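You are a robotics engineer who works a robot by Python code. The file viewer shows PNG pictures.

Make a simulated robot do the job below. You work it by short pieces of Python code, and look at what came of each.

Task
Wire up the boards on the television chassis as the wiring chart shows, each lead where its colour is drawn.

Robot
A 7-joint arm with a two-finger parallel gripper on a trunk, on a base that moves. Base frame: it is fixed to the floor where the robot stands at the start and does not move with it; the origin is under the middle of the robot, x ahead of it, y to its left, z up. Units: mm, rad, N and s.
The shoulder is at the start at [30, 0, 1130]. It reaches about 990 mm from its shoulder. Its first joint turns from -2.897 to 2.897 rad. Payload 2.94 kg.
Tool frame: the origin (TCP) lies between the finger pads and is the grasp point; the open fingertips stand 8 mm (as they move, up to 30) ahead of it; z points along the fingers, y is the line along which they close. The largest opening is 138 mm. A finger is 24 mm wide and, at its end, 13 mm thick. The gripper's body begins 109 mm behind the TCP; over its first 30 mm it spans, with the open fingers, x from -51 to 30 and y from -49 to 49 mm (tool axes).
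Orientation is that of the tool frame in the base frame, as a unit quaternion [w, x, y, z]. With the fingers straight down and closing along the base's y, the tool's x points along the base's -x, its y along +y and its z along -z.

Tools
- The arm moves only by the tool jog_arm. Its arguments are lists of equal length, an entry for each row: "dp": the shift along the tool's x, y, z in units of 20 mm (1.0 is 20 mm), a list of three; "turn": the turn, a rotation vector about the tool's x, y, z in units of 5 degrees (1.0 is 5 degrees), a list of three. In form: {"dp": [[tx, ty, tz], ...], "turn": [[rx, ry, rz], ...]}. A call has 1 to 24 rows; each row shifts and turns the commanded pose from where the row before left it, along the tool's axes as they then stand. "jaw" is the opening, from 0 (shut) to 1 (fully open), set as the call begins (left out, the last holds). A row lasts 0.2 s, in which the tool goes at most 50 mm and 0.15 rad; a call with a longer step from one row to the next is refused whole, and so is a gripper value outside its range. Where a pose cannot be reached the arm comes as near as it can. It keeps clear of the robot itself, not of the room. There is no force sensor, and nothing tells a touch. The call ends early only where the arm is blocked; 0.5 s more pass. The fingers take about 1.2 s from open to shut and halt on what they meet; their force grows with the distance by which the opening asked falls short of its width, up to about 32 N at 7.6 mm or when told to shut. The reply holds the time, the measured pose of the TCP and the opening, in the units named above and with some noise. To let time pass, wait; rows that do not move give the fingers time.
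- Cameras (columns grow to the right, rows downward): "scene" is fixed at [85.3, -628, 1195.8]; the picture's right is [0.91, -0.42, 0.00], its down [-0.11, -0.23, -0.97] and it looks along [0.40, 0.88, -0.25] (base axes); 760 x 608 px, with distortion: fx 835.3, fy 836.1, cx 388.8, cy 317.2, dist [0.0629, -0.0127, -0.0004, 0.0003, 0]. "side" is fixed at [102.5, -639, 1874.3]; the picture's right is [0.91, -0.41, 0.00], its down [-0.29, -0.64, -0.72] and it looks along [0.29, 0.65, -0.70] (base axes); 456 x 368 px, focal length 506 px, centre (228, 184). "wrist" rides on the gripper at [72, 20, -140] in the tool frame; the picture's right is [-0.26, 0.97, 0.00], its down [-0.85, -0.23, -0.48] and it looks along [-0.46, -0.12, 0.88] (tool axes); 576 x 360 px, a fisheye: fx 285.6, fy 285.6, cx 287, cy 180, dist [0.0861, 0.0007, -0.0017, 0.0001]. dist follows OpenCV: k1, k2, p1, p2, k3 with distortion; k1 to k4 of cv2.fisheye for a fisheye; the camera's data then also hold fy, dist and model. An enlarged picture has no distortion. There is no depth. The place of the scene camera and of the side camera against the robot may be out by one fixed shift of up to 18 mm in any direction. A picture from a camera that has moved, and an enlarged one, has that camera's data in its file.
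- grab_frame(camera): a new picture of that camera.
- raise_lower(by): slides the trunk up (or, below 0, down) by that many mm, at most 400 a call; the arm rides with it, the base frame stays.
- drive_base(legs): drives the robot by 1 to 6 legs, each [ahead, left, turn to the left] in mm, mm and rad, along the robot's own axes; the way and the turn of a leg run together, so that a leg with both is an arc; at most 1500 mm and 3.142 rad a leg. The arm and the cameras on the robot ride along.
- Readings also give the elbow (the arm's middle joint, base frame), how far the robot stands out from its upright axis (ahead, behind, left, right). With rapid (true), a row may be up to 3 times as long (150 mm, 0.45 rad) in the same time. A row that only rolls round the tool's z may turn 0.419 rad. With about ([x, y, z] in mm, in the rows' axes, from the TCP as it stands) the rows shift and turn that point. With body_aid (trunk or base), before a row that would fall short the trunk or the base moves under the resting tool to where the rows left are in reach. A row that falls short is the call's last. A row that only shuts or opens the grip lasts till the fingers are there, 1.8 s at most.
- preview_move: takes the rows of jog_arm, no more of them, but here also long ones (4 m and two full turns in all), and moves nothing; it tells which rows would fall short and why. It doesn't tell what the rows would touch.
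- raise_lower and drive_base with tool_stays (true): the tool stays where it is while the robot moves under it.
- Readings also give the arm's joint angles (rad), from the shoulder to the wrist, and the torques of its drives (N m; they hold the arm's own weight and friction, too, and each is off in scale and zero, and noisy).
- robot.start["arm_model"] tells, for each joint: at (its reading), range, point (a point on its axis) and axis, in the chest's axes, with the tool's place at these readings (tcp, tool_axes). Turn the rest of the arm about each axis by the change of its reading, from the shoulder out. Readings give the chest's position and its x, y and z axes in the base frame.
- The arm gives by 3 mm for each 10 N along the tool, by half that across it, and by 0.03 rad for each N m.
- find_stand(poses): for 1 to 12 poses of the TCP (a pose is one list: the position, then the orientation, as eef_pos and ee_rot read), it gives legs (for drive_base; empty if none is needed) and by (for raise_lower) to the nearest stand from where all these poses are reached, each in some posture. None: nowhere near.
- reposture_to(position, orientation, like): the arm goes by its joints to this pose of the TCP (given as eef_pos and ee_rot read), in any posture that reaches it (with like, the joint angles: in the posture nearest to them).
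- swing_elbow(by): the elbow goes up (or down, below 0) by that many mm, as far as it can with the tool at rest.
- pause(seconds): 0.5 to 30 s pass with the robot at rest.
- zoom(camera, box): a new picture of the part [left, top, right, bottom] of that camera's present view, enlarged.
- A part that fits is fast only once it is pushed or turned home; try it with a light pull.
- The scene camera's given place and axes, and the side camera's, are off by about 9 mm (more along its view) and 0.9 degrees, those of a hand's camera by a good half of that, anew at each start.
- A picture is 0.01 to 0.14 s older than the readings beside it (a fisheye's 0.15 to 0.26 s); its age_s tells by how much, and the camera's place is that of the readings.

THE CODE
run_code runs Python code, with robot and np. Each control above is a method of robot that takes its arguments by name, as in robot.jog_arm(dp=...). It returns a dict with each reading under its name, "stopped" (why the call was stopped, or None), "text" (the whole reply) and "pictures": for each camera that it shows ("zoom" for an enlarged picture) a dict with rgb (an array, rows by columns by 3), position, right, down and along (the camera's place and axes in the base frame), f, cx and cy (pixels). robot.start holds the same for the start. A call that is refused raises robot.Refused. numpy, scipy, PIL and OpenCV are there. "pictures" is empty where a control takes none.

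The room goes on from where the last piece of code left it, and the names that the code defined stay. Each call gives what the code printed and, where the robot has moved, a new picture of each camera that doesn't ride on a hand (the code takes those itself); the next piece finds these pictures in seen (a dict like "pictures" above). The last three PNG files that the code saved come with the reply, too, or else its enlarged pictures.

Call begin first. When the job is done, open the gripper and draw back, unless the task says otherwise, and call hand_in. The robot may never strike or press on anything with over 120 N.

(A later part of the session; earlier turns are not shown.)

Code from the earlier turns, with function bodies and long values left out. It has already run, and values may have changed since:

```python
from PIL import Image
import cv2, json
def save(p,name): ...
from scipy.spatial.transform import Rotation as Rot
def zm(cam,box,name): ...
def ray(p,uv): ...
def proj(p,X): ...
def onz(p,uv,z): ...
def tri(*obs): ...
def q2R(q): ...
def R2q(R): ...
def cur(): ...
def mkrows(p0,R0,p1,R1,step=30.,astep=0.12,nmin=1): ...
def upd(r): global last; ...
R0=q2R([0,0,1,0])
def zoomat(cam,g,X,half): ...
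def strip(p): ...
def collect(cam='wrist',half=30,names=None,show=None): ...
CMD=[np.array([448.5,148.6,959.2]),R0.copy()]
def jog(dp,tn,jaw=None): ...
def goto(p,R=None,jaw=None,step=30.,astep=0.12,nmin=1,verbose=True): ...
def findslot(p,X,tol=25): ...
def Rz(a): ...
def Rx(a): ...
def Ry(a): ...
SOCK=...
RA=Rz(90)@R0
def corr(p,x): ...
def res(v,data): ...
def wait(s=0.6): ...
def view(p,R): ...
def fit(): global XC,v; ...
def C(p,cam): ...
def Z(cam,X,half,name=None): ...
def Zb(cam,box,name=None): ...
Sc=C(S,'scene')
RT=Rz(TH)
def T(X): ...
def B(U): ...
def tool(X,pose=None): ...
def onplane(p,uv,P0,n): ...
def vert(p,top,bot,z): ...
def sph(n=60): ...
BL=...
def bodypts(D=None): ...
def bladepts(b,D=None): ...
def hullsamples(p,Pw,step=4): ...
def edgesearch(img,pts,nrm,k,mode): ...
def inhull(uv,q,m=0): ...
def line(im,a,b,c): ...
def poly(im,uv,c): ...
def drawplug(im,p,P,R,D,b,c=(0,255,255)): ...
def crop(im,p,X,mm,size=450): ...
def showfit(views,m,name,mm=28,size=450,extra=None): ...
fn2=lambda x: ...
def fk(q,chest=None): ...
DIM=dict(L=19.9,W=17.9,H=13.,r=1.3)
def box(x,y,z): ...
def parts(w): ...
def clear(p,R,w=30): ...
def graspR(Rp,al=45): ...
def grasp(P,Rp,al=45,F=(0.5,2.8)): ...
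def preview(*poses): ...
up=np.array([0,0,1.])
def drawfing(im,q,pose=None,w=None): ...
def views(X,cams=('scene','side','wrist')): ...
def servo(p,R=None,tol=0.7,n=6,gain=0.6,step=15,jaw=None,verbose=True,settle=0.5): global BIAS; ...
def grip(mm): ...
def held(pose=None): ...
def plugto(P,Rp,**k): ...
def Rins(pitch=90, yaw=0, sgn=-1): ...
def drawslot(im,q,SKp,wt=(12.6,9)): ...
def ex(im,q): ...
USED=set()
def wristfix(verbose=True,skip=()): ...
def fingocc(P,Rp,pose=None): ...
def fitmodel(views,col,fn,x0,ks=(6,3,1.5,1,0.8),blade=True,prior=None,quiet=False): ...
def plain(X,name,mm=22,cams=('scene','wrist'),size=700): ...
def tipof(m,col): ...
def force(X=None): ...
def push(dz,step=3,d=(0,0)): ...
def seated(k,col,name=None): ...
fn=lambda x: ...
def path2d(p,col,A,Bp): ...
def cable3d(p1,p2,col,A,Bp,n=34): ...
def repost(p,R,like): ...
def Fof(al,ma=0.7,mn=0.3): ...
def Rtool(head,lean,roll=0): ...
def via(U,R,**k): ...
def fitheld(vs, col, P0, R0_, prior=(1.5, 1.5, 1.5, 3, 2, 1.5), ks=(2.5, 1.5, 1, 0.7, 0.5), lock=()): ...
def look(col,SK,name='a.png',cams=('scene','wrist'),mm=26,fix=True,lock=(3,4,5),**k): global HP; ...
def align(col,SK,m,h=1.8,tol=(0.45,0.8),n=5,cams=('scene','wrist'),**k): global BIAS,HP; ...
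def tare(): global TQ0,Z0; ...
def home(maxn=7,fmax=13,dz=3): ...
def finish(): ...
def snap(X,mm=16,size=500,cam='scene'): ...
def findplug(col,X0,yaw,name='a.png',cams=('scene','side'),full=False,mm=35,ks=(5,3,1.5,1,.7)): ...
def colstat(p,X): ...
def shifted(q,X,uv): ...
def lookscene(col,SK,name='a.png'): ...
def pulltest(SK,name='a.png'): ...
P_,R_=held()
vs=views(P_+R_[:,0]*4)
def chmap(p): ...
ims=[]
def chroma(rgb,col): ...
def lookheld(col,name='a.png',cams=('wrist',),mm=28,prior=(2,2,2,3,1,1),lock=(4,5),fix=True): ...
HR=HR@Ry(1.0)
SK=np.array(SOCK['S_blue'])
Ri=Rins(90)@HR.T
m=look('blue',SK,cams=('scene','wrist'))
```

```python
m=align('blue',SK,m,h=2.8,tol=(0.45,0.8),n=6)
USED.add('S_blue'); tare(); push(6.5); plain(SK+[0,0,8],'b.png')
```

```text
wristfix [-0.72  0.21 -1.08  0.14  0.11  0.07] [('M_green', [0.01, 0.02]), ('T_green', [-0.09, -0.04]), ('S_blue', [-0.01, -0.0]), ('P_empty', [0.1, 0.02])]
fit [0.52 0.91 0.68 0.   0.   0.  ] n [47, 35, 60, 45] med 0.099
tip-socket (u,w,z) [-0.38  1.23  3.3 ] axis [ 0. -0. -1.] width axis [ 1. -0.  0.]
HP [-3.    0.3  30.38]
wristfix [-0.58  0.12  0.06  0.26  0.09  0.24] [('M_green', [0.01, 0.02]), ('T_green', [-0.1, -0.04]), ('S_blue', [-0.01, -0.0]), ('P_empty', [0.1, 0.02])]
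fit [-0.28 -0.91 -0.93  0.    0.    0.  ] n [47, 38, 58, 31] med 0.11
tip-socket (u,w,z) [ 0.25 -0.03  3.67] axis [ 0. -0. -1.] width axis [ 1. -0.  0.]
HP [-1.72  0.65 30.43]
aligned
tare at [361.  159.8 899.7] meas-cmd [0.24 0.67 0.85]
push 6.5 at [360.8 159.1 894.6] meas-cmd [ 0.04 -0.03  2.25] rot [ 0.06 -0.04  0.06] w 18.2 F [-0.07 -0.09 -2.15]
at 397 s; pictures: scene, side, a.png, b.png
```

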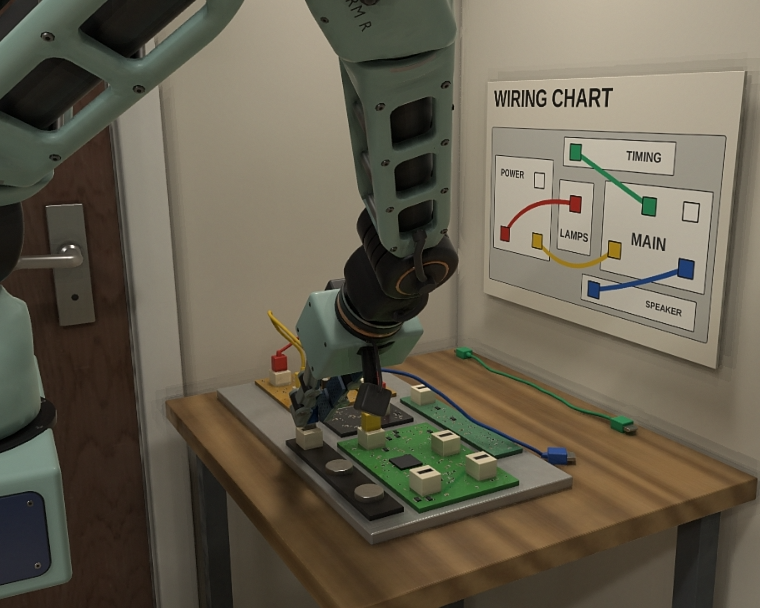

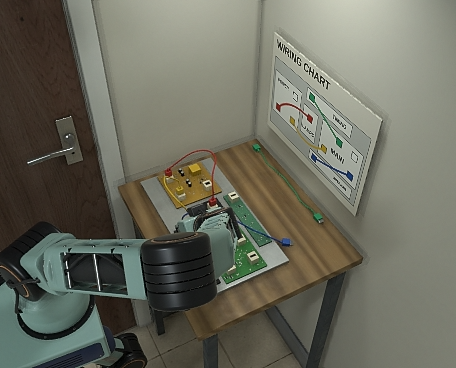

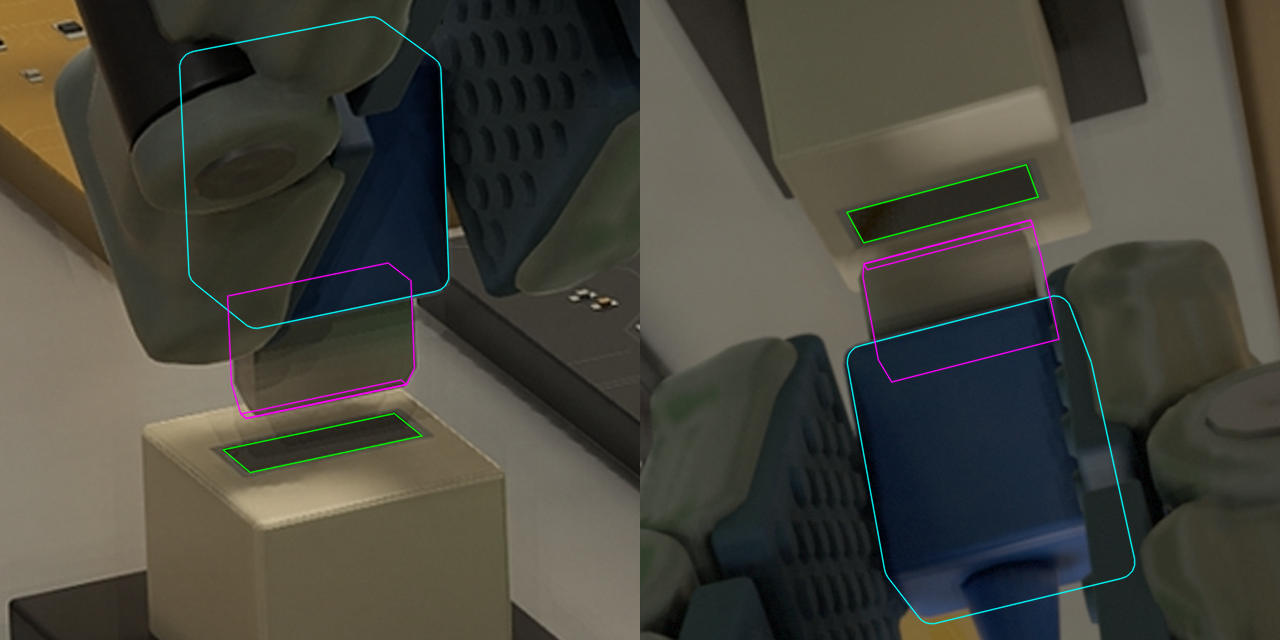

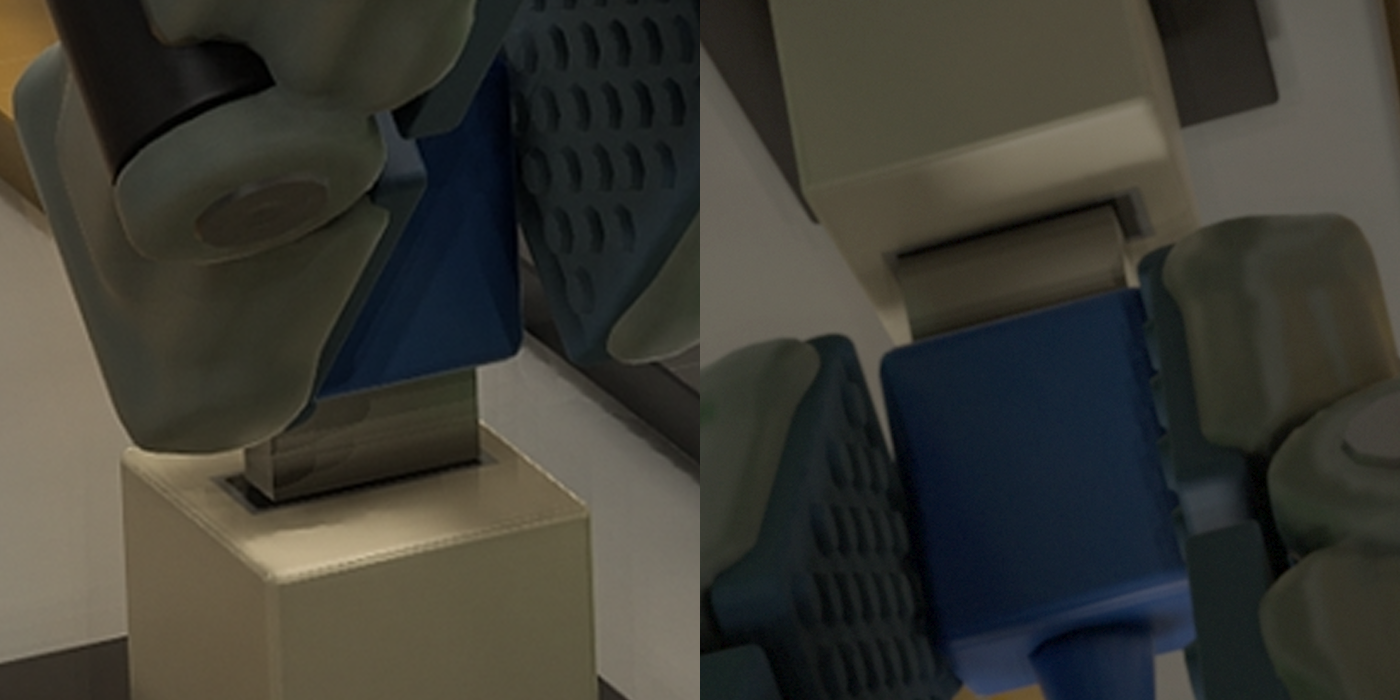

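```python
push(2,d=(-0.3,0)); home(maxn=5,fmax=11.5,dz=2.5); plain(SK+[0,0,8],'b.png')
```

```text
push 2 at [360.1 159.8 892.4] meas-cmd [-0.36  0.69  2.05] rot [ 0.24 -0.07  0.13] w 18.2 F [-0.    0.12 -5.01]
push 2.5 at [362.4 158.5 892.5] meas-cmd [ 1.94 -0.61  4.65] rot [ 0.39 -0.06  0.13] w 18.2 F [-0.48  1.83 -6.57]
push 2.5 at [361.4 158.5 888.8] meas-cmd [ 0.94 -0.61  3.45] rot [ 0.32 -0.14  0.1 ] w 18.2 F [-0.21  0.08 -6.57]
push 2.5 at [361.2 158.  886.5] meas-cmd [ 0.74 -1.11  3.65] rot [ 0.42 -0.09  0.21] w 18.2 F [ 0.05  0.11 -6.79]
push 2.5 at [361.3 157.9 886. ] meas-cmd [ 0.84 -1.21  5.65] rot [ 0.57 -0.09  0.21] w 18.2 F [  0.79   0.89 -10.19]
push 2.5 at [360.6 158.6 885.3] meas-cmd [ 0.14 -0.51  7.45] rot [ 0.93 -0.07  0.21] w 18.2 F [  0.71   1.23 -15.4 ]
travel 14.400000000000091
at 403 s; pictures: scene, side, b.png
```

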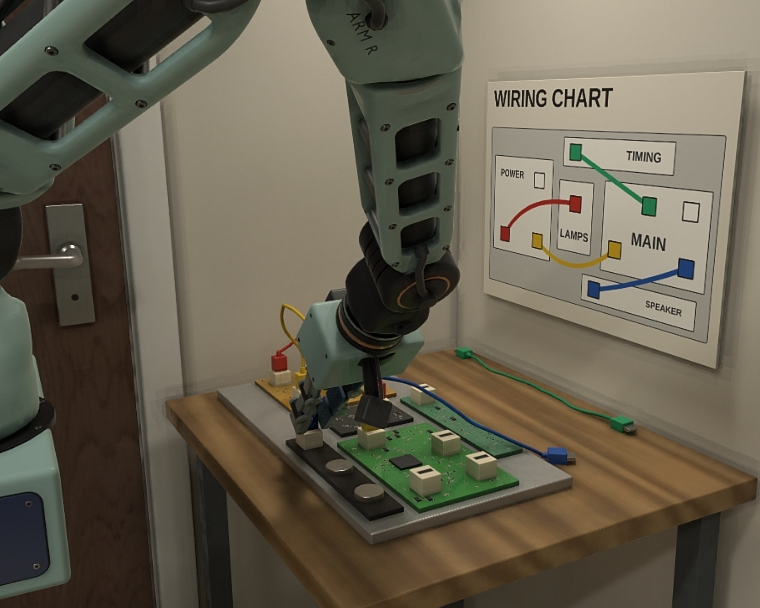

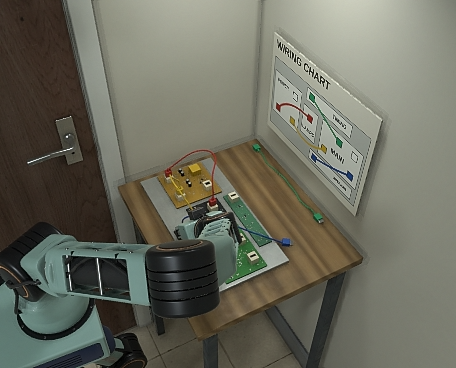

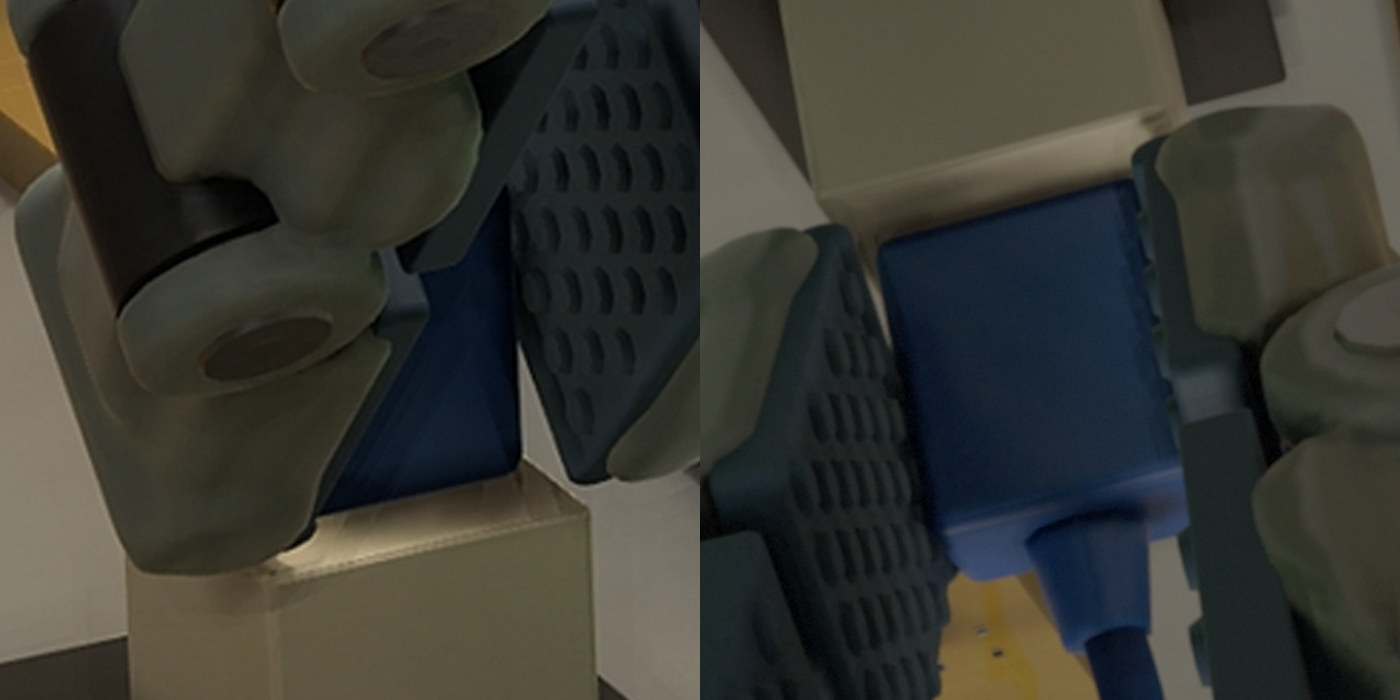

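```python
pulltest(SK)
```

```text
push -7.449357574150781 at [360.6 159.2 885.8] meas-cmd [0.14 0.09 0.5 ] rot [-0.05 -0.    0.16] w 18.2 F [-0.07 -0.36  0.77]
push -2.2 at [360.7 159.5 886. ] meas-cmd [ 0.24  0.39 -1.5 ] rot [-0.39  0.17  0.15] w 18.2 F [1.01 1.1  5.84]
push 6.5 at [360.7 158.9 885.4] meas-cmd [ 0.24 -0.21  4.4 ] rot [ 0.57 -0.09  0.21] w 18.2 F [  1.14   2.75 -10.37]
push -4 at [360.8 159.2 885.6] meas-cmd [0.34 0.09 0.6 ] rot [-0.06  0.15  0.22] w 18.2 F [ 2.22  0.6  -1.22]
at 408 s; pictures: scene, side, a.png
```

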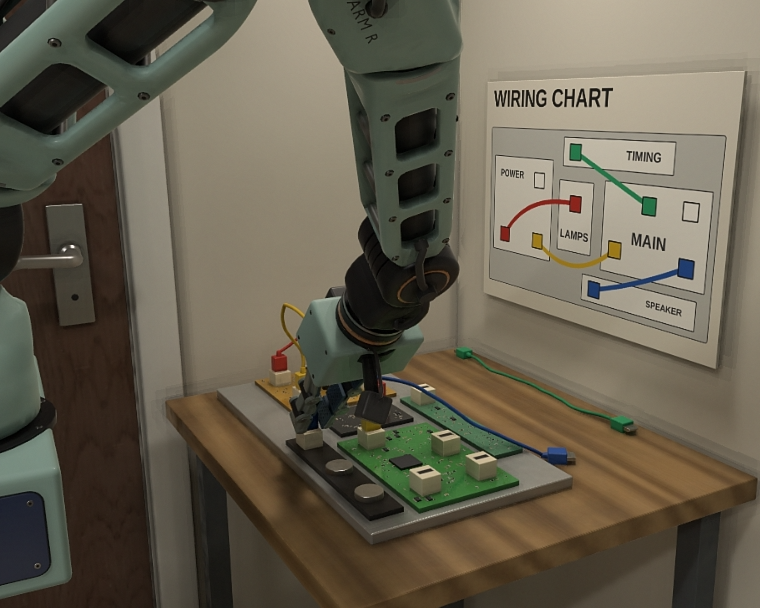

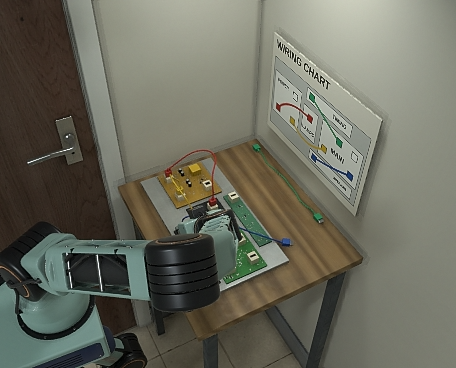

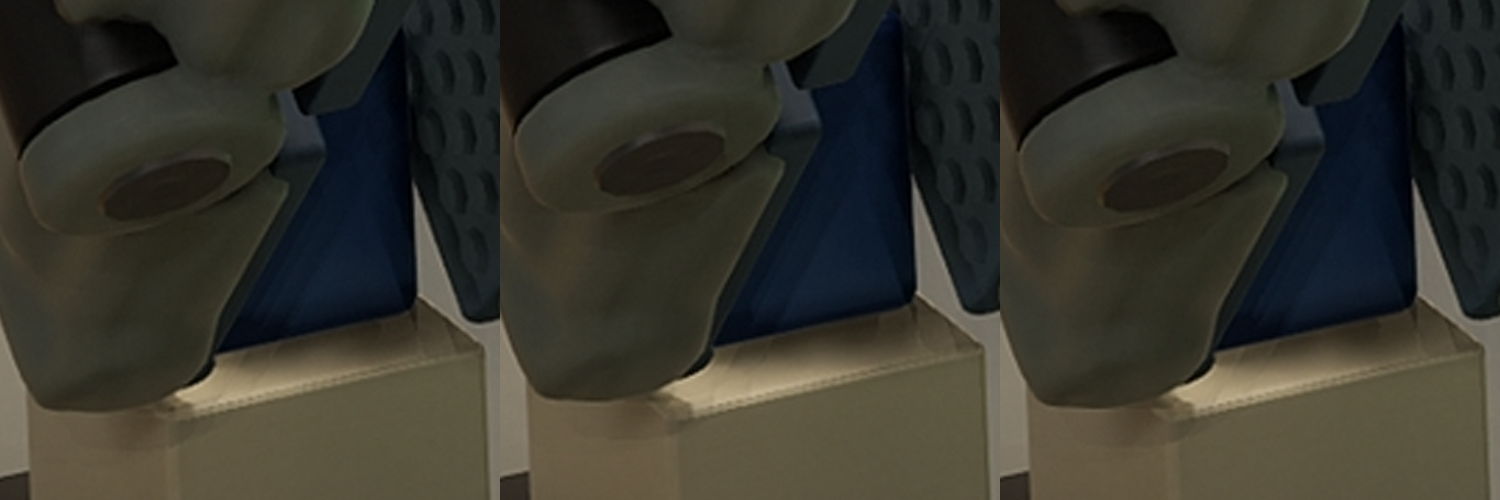

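```python
grip(26); goto(CMD[0]-CMD[1][:,2]*45+[0,0,2],step=10); goto(CMD[0]+B([-5,-70,45]),Rtool(90,35,180),step=15); wait()
Zb('scene',[230,280,630,600],'b.png')
goto(B([430,20,1050]),Rtool(90,5,180)); goto(B([490,120,1110]),RT@R0); goto([470,200,1130],RT@R0); wait()
seated('S_blue','blue')
PP,Rp=findplug('blue',onz(Sc,(557,455),826)[0],-35,full=True)
sA=Zb('scene',[260,280,620,568],'b.png'); sB=Zb('side',[150,160,320,296],'c.png')
cab=cable3d(sA,sB,'blue',PP-18*Rp[:,0],np.array(SOCK['S_blue'])+[0,0,28],n=24)
pg,Rg=grasp(PP,Rp,40,Fof(40)); print(clear(pg,Rg)); print(np.c_[T(cab),(cab-pg)@Rg].round(0))
```

```text
grip 26.0 [363.  159.1 885.7]
at [363.2 126.7 919.6] err [ 0.59 -1.23  0.23] rot err deg [ 0.05  0.08 -0.24] w 26.0 t 411.0 q [ 1.16  0.95  1.17  2.3  -0.19  0.54 -1.6 ]
at [362.9  58.3 965.3] err [0.46 0.55 0.93] rot err deg [ 0.18 -0.04 -0.3 ] w 26.0 t 412.5 q [ 1.34  0.75  1.3   2.27 -0.17  0.75 -1.59]
at [ 426.9   50.1 1052.4] err [-0.71  0.57  2.4 ] rot err deg [-0.06  0.24 -0.2 ] w 26.0 t 414.6 q [ 0.99  0.35  1.24  1.99 -0.29  1.04 -1.26]
at [ 482.5  155.  1111.5] err [1.92 1.57 1.5 ] rot err deg [-0.11 -0.   -0.05] w 26.0 t 417.8 q [ 0.3   0.38  0.82  1.61 -0.29  1.27  0.5 ]
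at [ 472.7  200.6 1130.4] err [2.7 0.6 0.4] rot err deg [-0.23  0.11 -0.05] w 26.0 t 418.6 q [ 0.19  0.4   0.82  1.54 -0.3   1.34  0.6 ]
fit [0.58 0.44 0.  ] n [61, 39] med 0.045
fit [596.25  58.74 826.04 -33.87  -1.31  -2.47] n [96, 45] med 0.033
table frame [598.88  17.58 826.04] yaw -37.81625675215806
len 294.4031995368463
{'tip': (130, 385, -1), 'kn': (138, 349, 18), 'body': (172, 274, 77), 'cam': (168, 366, 155), 'wrist': (211, 256, 149), 'drum': (237, 232, 170)}
[[ 583.   29.  828.  -15.    1.   17.]
 [ 573.   32.  835.  -17.    5.    5.]
 [ 563.   38.  840.  -22.    7.   -6.]
 [ 553.   44.  845.  -28.    8.  -18.]
 [ 543.   49.  851.  -32.   10.  -29.]
 [ 533.   55.  857.  -37.   12.  -41.]
 [ 523.   60.  862.  -42.   15.  -53.]
 [ 513.   63.  870.  -45.   19.  -65.]
 [ 503.   66.  878.  -46.   23.  -77.]
 [ 494.   69.  886.  -48.   27.  -89.]
 [ 484.   71.  894.  -50.   31. -101.]
 [ 474.   76.  901.  -53.   34. -113.]
 [ 465.   80.  908.  -56.   37. -125.]
 [ 455.   86.  914.  -61.   38. -136.]
 [ 446.   94.  916.  -69.   37. -146.]
 [ 437.  104.  917.  -78.   36. -156.]
 [ 428.  112.  918.  -87.   34. -165.]
 [ 418.  121.  918.  -96.   33. -173.]
 [ 409.  130.  917. -106.   32. -181.]
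 [ 398.  137.  917. -116.   33. -189.]
 [ 389.  145.  914. -127.   32. -195.]
 [ 379.  150.  908. -139.   34. -198.]
 [ 371.  154.  899. -152.   35. -196.]
 [ 369.  156.  887. -161.   35. -189.]]
at 419 s; pictures: scene, side, a.png, b.png, c.png
```

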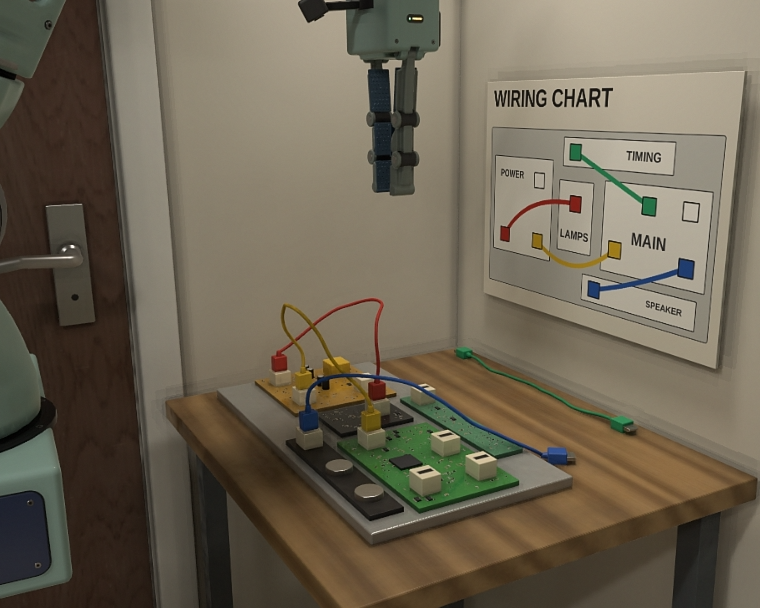

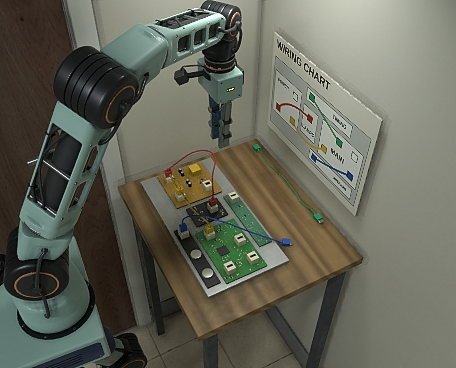

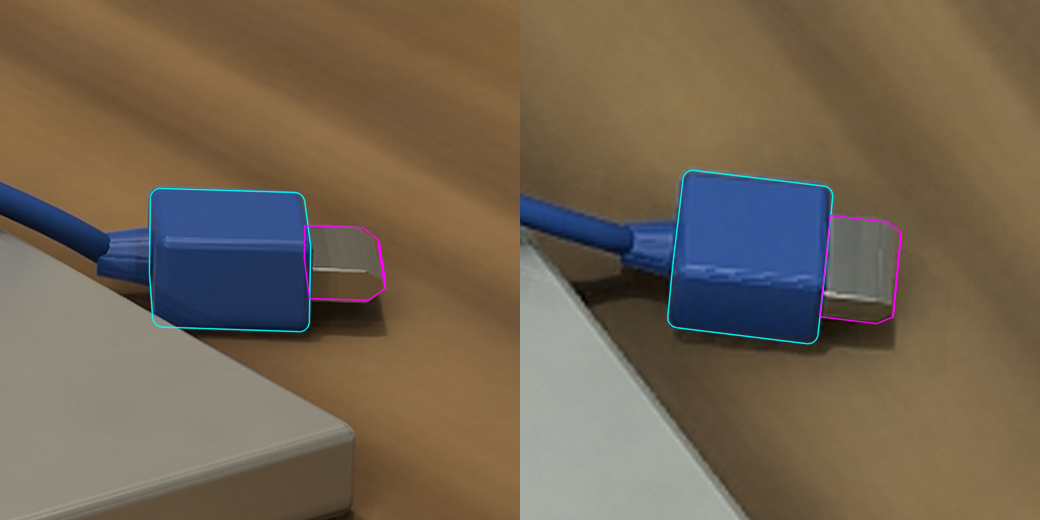

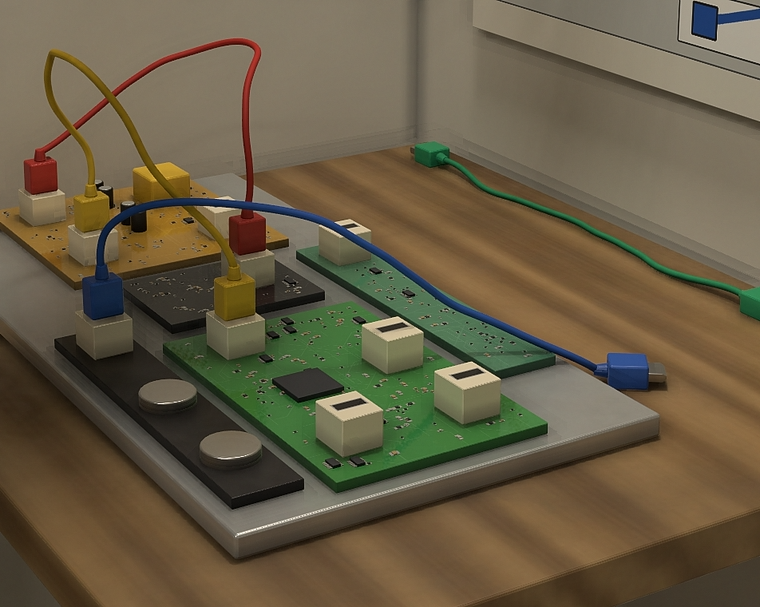

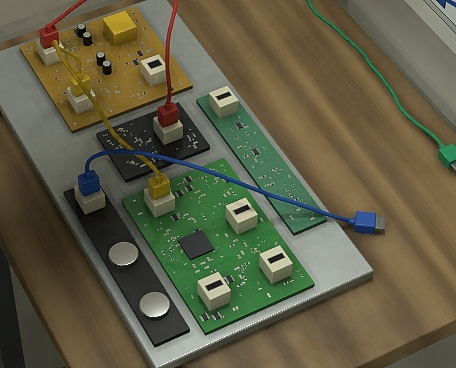

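```python
Rp=Rz(-33.9); AL=36
pg,Rg=grasp(PP,Rp,AL,Fof(AL)); pn=pg+8*Rp[:,0]+2*up
preview((B([520,60,1060]),Rtool(-38,10,0)),(pn+[0,0,100],Rg),(pn,Rg))
goto(B([500,120,1100]),RT@RA,jaw=26/138); goto(B([540,50,1050]),Rtool(-38,10,0)); goto(pn+[0,0,100],Rg); goto(pn+[0,0,40],Rg); BIAS=cur()[0]-CMD[0]; servo(pn+[0,0,14],Rg,tol=1.2,n=2,step=8)
vs=views(PP)
showfit(vs,(PP,Rp,DIM,BL['blue']),'a.png',mm=40,size=520,extra=drawfing)
```

```text
every row is in reach
at [ 493.3  153.3 1100.4] err [ 2.74 -0.81  0.4 ] rot err deg [0.16 0.17 0.11] w 26.0 t 422.3 q [ 0.48  0.56  1.15  1.59 -0.52  1.33 -0.9 ]
at [ 537.4   88.3 1051.3] err [2.12 1.27 1.3 ] rot err deg [ 0.12 -0.11  0.33] w 26.0 t 424.3 q [ 0.62  0.68  1.24  1.71 -0.86  1.23 -1.71]
at [592.3  67.7 953. ] err [ 4.48  3.3  -0.05] rot err deg [ 0.01 -0.08 -0.09] w 26.0 t 425.5 q [ 0.33  0.72  0.87  1.93 -1.52  0.99 -1.11]
at [588.7  67.1 891.9] err [ 0.88  2.7  -1.15] rot err deg [ 0.02 -0.04 -0.06] w 26.0 t 426.3 q [ 0.27  0.83  0.79  1.96 -1.68  0.97 -0.95]
servo 2 at [588.7  64.2 868.2] err [ 0.88 -0.2   1.15] rot [ 0.16  0.03 -0.04] bias [0.98 2.1  0.07] w 26.0 tq [  0.36 -10.84   3.7   -5.25  -0.72   0.45   0.03]
at 429 s; pictures: scene, side, a.png
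```

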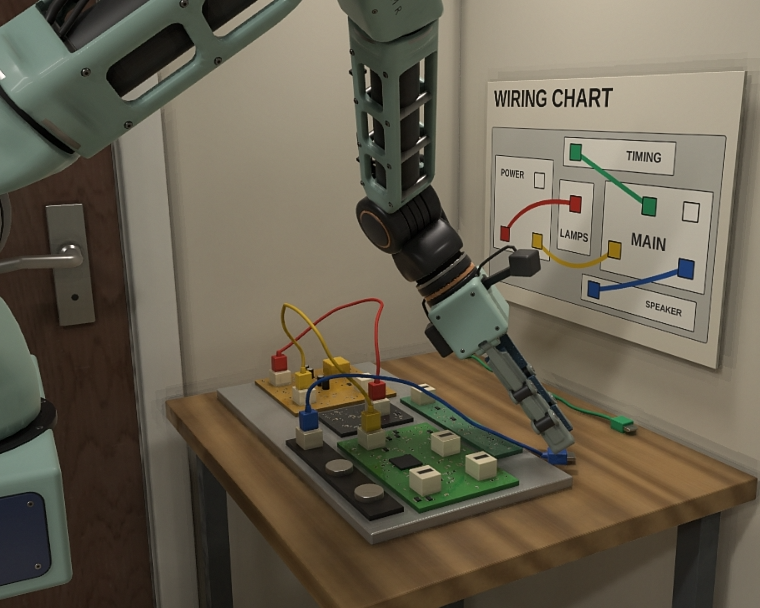

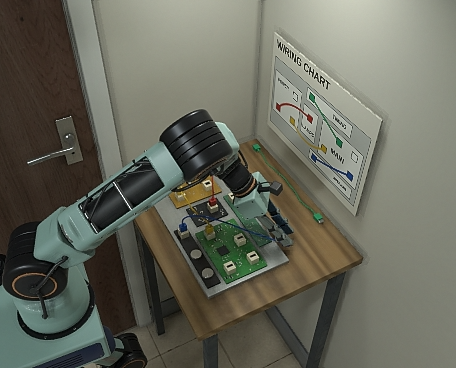

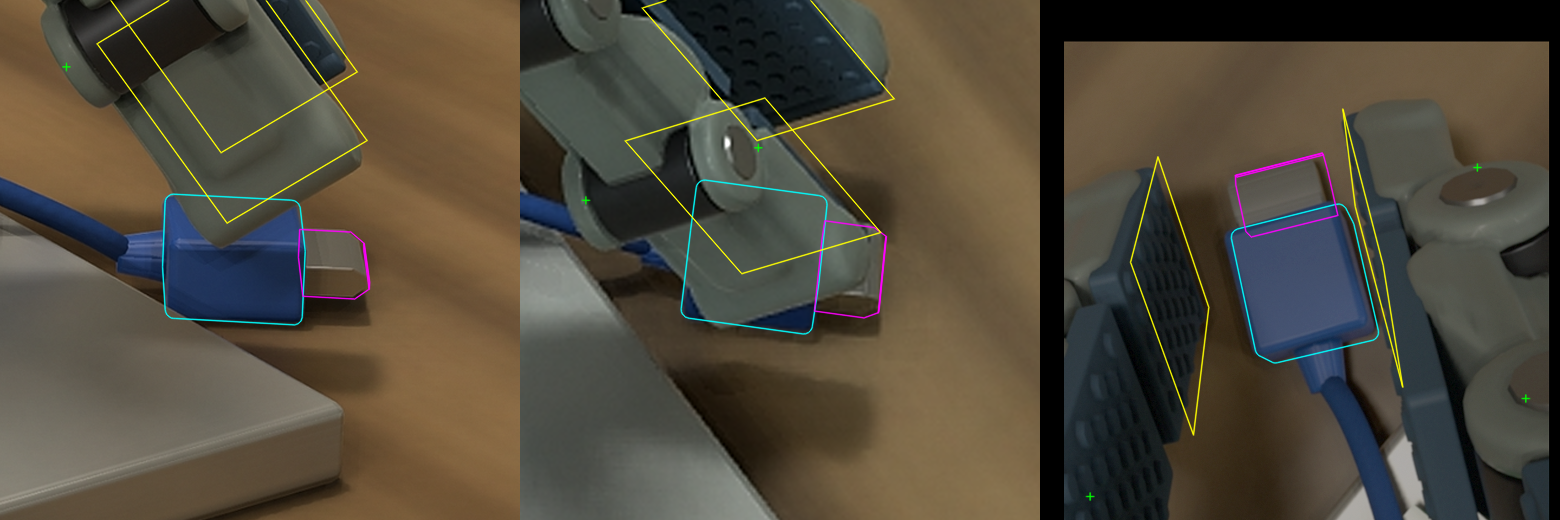

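```python
servo(pn,Rg,tol=1.0,n=2,step=4); grip(20); grip(10)
sh=B([14,8,0]); goto(CMD[0]+sh+0.5*up,step=4); goto(CMD[0]-1.0*up); grip(27)
PP=PP+sh
vs=views(PP,('scene','wrist'))
fn=lambda x:(np.r_[x[:2],826],Rz(x[2]),DIM,BL['blue'])
x=fitmodel(vs[1:],'blue',fn,[*PP[:2],-33.9],ks=(4,2,1,.7),prior=[20,20,30]); PP,Rp=fn(x)[:2]; print(T(PP))
showfit(vs,fn(x),'a.png',mm=40,size=600,extra=drawfing)
```

```text
servo 2 at [587.   63.9 854.5] err [-0.82 -0.5   1.45] rot [-0.01 -0.03  0.04] bias [1.43 1.76 1.43] w 26.0 tq [  0.27 -10.86   3.54  -5.25  -0.69   0.49   0.09]
grip 20.0 [587.   63.9 854.5]
grip 18.3 [587.   63.9 854.6]
at [602.6  72.7 855.5] err [3.19 1.36 2.69] rot err deg [ 0.13 -0.08 -0.03] w 18.3 t 435.8 q [ 0.23  0.93  0.74  1.89 -1.74  0.98 -0.92]
at [602.6  73.  855.3] err [3.19 1.66 3.49] rot err deg [ 0.09 -0.07  0.08] w 18.3 t 436.2 q [ 0.22  0.93  0.74  1.89 -1.74  0.98 -0.92]
grip 27.2 [602.4  72.8 853. ]
fit [607.68  68.21 -27.91] n [90, 60] med 0.048
[610.93  26.24 826.  ]
at 438 s; pictures: scene, side, a.png
```

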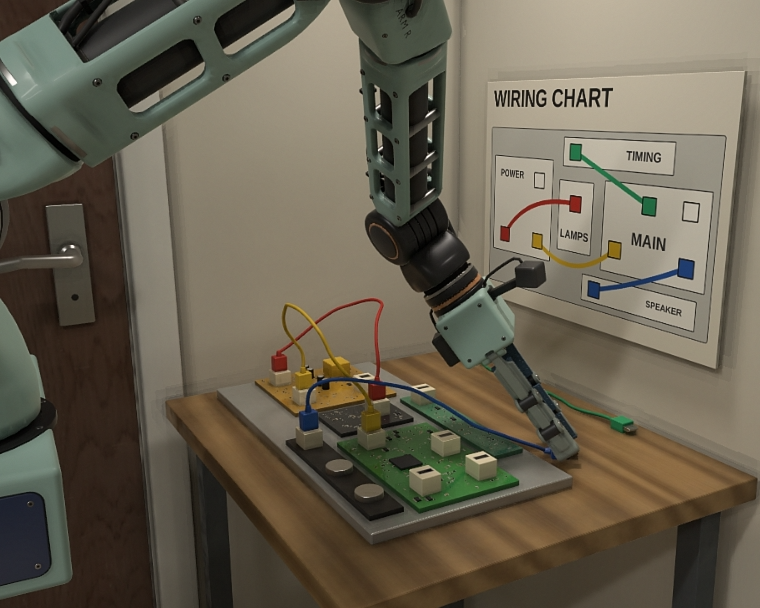

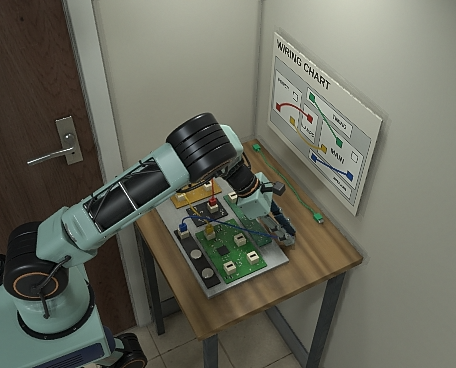

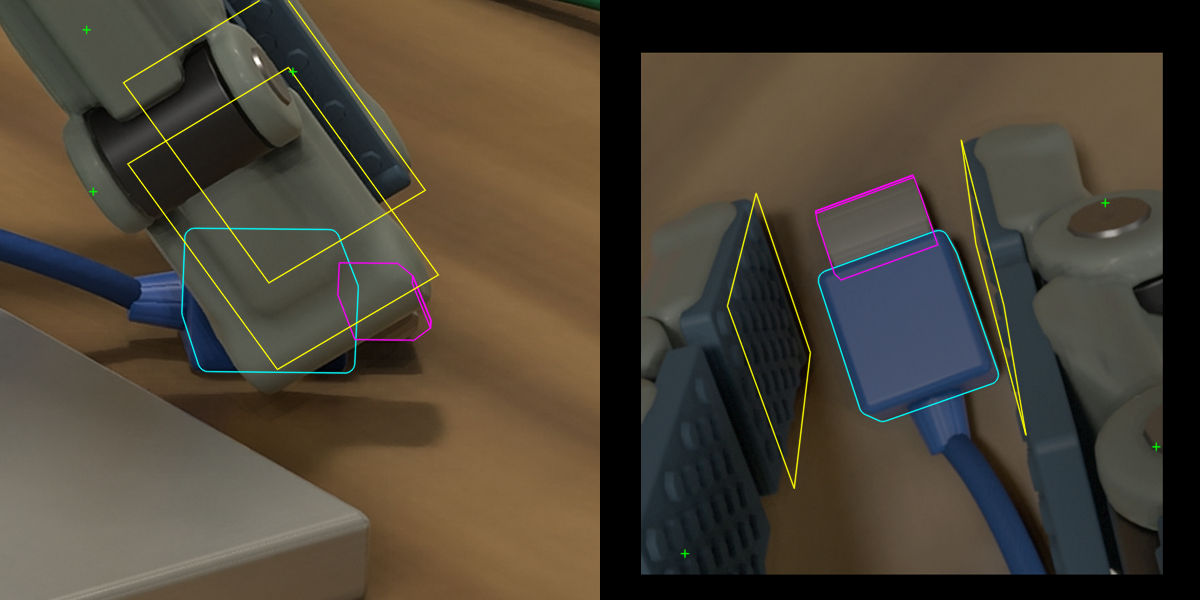

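```python
pg,Rg=grasp(PP,Rp,AL,Fof(AL)); BIAS=cur()[0]-CMD[0]
servo(pg+0.3*up,Rg,tol=0.8,n=4,step=4)
vs=views(PP,('scene','wrist')); showfit(vs,(PP,Rp,DIM,BL['blue']),'b.png',mm=32,size=520,extra=drawfing)
grip(22); grip(0)
p,R=cur(); HP=(PP-p)@R; HR=Rg.T@Rp; HP[1]=0; print(HP)
goto(CMD[0]+[-3,0,25],step=8); via([570,-10,900],Rtool(-45,25)); wait(1)
m=lookheld('blue',cams=('scene','side','wrist'))
```

```text
servo 4 at [591.2  76.1 852. ] err [-0.44 -0.61  0.69] rot [-0.07  0.01  0.02] bias [2.19 2.48 2.14] w 27.2 tq [  0.35 -10.88   3.76  -5.02  -0.73   0.45   0.08]
grip 22.0 [591.2  76.1 852. ]
grip 17.7 [591.2  76.1 852. ]
[-0.53  0.   31.76]
at [588.5  76.3 874.5] err [2.05 2.07 0.28] rot err deg [ 0.01 -0.13  0.06] w 17.7 t 446.0 q [ 0.27  0.85  0.78  1.99 -1.77  0.92 -0.96]
clear [155 300  77]
at [561.4  37.6 928.9] err [ 1.82 -0.14 -0.11] rot err deg [0.06 0.35 0.29] w 17.7 t 447.3 q [ 0.46  0.74  0.92  1.92 -1.31  0.96 -1.23]
wristfix [ 0.06  0.62 -0.23 -0.1   0.03  0.05] [('M_blue', [0.0, 0.0])]
fit [ 0.31 -0.01  0.61  1.38  0.    0.  ] n [28, 35, 13, 18, 53, 50] med 0.072
HP [-0.06 -0.19 31.31] rot [0.   1.38 0.  ]
at 448 s; pictures: scene, side, b.png, a.png
```

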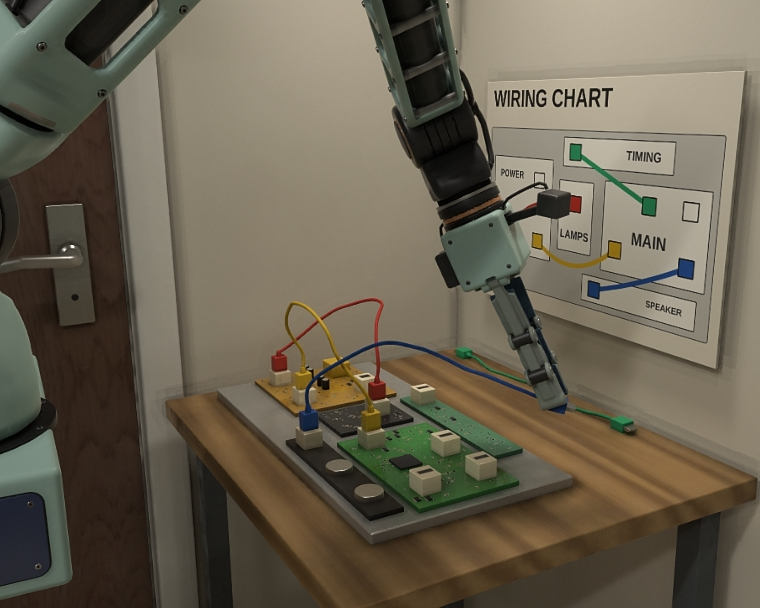

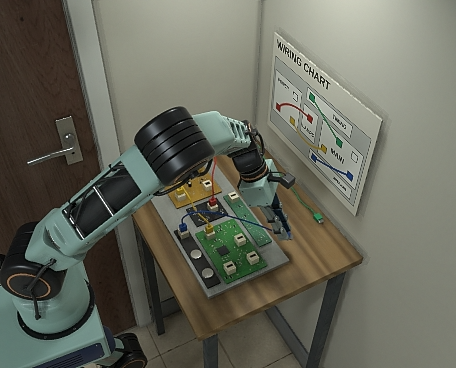

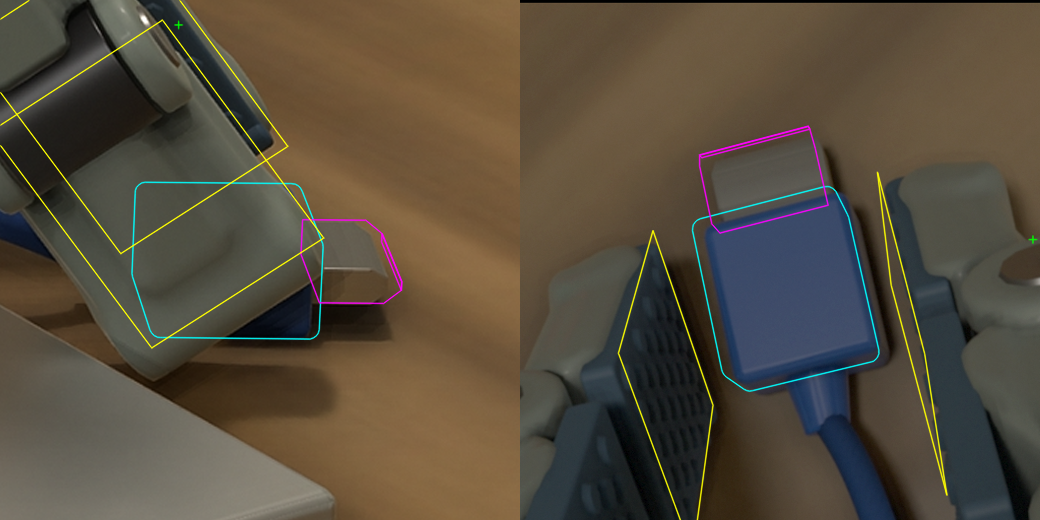

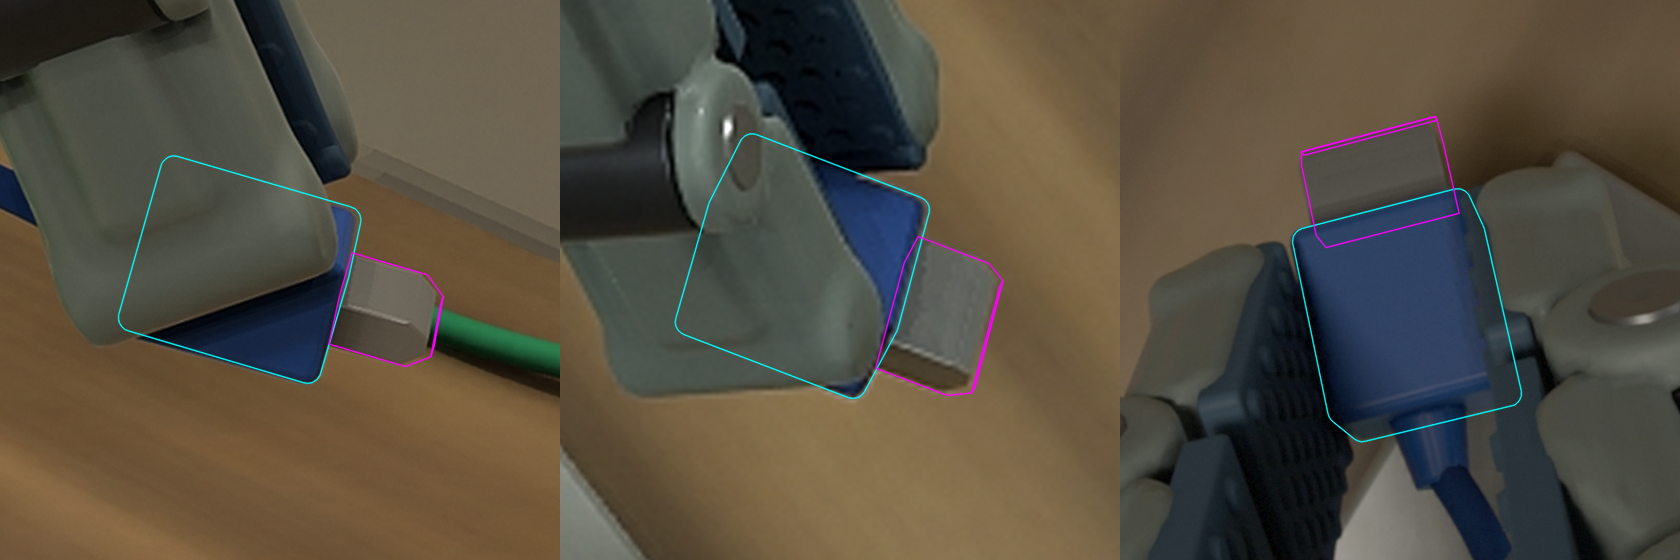

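```python
HP=np.array([-0.1,-0.1,31.3]); HR=HR@Ry(1.0); SK=np.array(SOCK['M_blue']); Ri=Rins(90)@HR.T
preview((B([490,-50,945]),Rtool(-70,5)),(B([410,-70,935]),Rtool(90,30,180)),(SK+B([0,-25,28]),Ri))
via([490,-50,915],Rtool(-70,5)); via([410,-55,912],Rtool(90,30,180)); via([415,-10,900],Ri,step=12); via(T(SK)+[0,0,19.5+10],Ri,step=8); wait(1)
m=look('blue',SK,cams=('scene','wrist'))
```

```text
every row is in reach
clear [204 405  96]
at [493.6 -12.4 949.2] err [2.48 1.41 3.01] rot err deg [ 0.08 -0.24  0.24] w 17.7 t 450.1 q [ 0.79  0.7   1.07  1.93 -0.86  1.   -1.3 ]
clear [275 490  88]
at [416.3 -41.8 941.4] err [2.5  0.57 2.34] rot err deg [-0.06  0.1   0.36] w 17.7 t 452.3 q [ 1.34  0.95  1.25  2.01 -0.47  0.96 -1.53]
clear [270 449  72]
at [419.9  -4.5 921. ] err [3.57 1.93 2.24] rot err deg [ 0.03 -0.18  0.22] w 17.7 t 453.7 q [ 1.37  1.28  1.22  1.92 -0.35  1.02 -1.71]
clear [262 437  57]
at [425.6   7.6 906.1] err [1.71 1.45 2.09] rot err deg [-0.05 -0.11  0.26] w 17.7 t 454.6 q [ 1.33  1.3   1.2   1.91 -0.37  0.98 -1.7 ]
wristfix [-0.26 -0.52 -0.08  0.2   0.03  0.25] [('M_blue', [0.0, 0.02]), ('M_empty', [-0.01, -0.01]), ('M_green', [0.01, -0.01])]
fit [-0.23 -1.19  0.56  0.    0.    0.  ] n [12, 41, 56, 53] med 0.09
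tip-socket (u,w,z) [ 1.48  0.   13.01] axis [ 0. -0. -1.] width axis [1. 0. 0.]
HP [ 0.16  0.21 30.03]
at 456 s; pictures: scene, side, a.png
```

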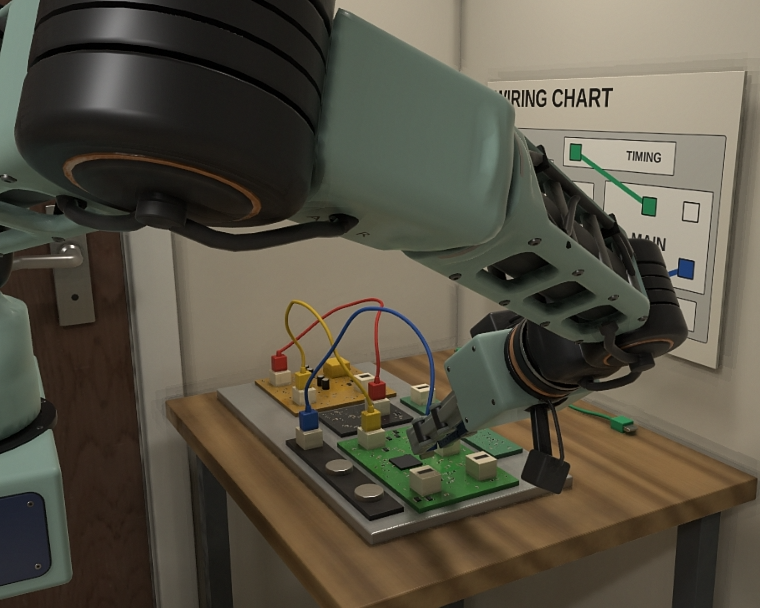

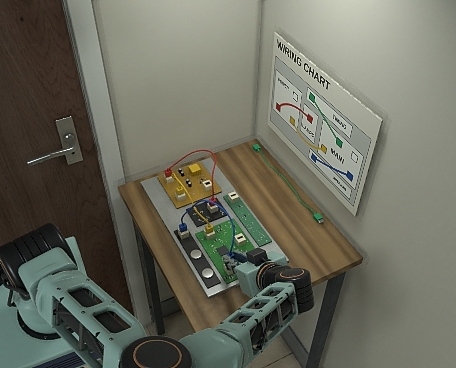

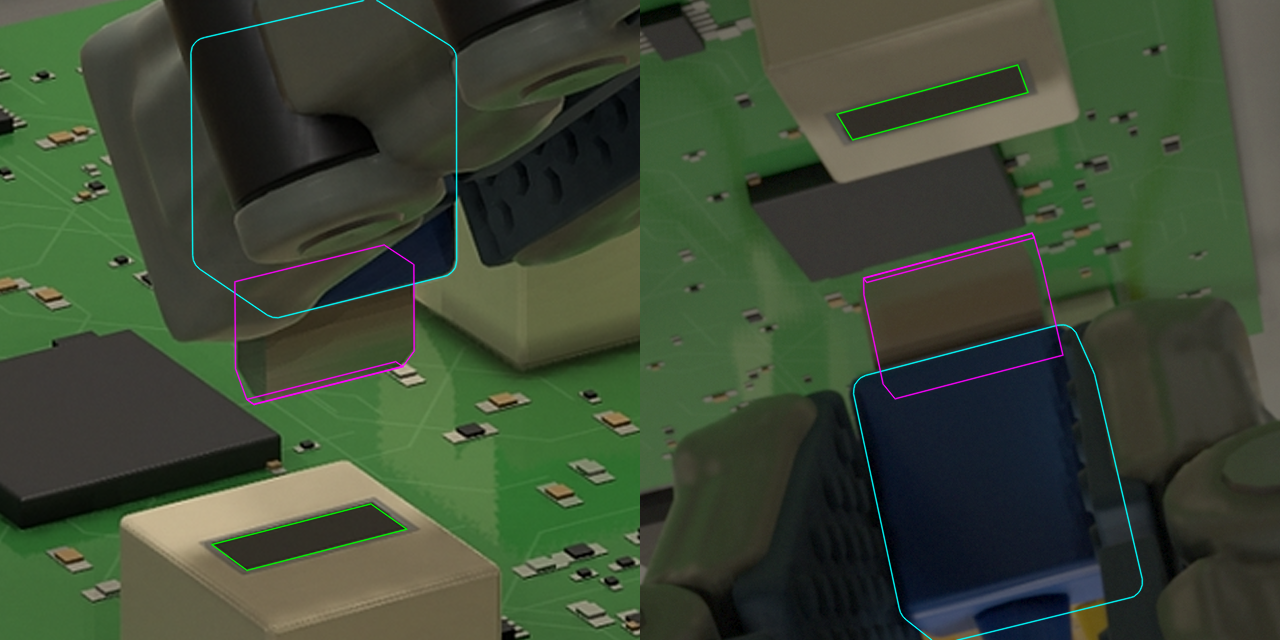

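```python
m=align('blue',SK,m,h=2.8,tol=(0.45,0.8),n=6)
USED.add('M_blue'); tare(); push(6.5); plain(SK+[0,0,8],'b.png')
```

```text
wristfix [ 0.04 -0.67 -0.81  0.13  0.22 -0.01] [('M_empty', [-0.02, -0.0]), ('M_green', [0.02, -0.0])]
fit [ 0.22  2.16 -1.49  0.    0.    0.  ] n [9, 42, 27, 50] med 0.069
tip-socket (u,w,z) [1.01 1.14 1.19] axis [ 0. -0. -1.] width axis [1. 0. 0.]
HP [ 0.05 -0.15 32.63]
wristfix [-1.07  1.84 -0.48 -0.03  0.09  0.04] [('M_blue', [-0.0, 0.02]), ('M_empty', [-0.03, -0.0]), ('M_green', [0.03, -0.01])]
fit [-1.94 -3.01  1.94  0.    0.    0.  ] n [0, 42, 53, 38] med 0.046
tip-socket (u,w,z) [-0.97 -2.33  3.33] axis [ 0. -0. -1.] width axis [1. 0. 0.]
HP [ 0.24  2.   29.18]
wristfix [ 0.19 -0.92 -0.45  0.12  0.14  0.02] [('M_empty', [-0.01, -0.0]), ('M_green', [0.01, -0.0])]
fit [ 0.33  0.44 -0.84  0.    0.    0.  ] n [0, 44, 55, 39] med 0.045
tip-socket (u,w,z) [-0.42 -0.53  2.29] axis [ 0. -0. -1.] width axis [1. 0. 0.]
HP [ 0.66  1.63 30.01]
aligned
tare at [425.1   7.3 896.2] meas-cmd [2.76 0.55 1.75]
push 6.5 at [423.9   7.  891.3] meas-cmd [1.56 0.25 3.35] rot [ 0.14 -0.21  0.12] w 17.7 F [-0.55  2.76 -4.33]
at 462 s; pictures: scene, side, a.png, b.png
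```

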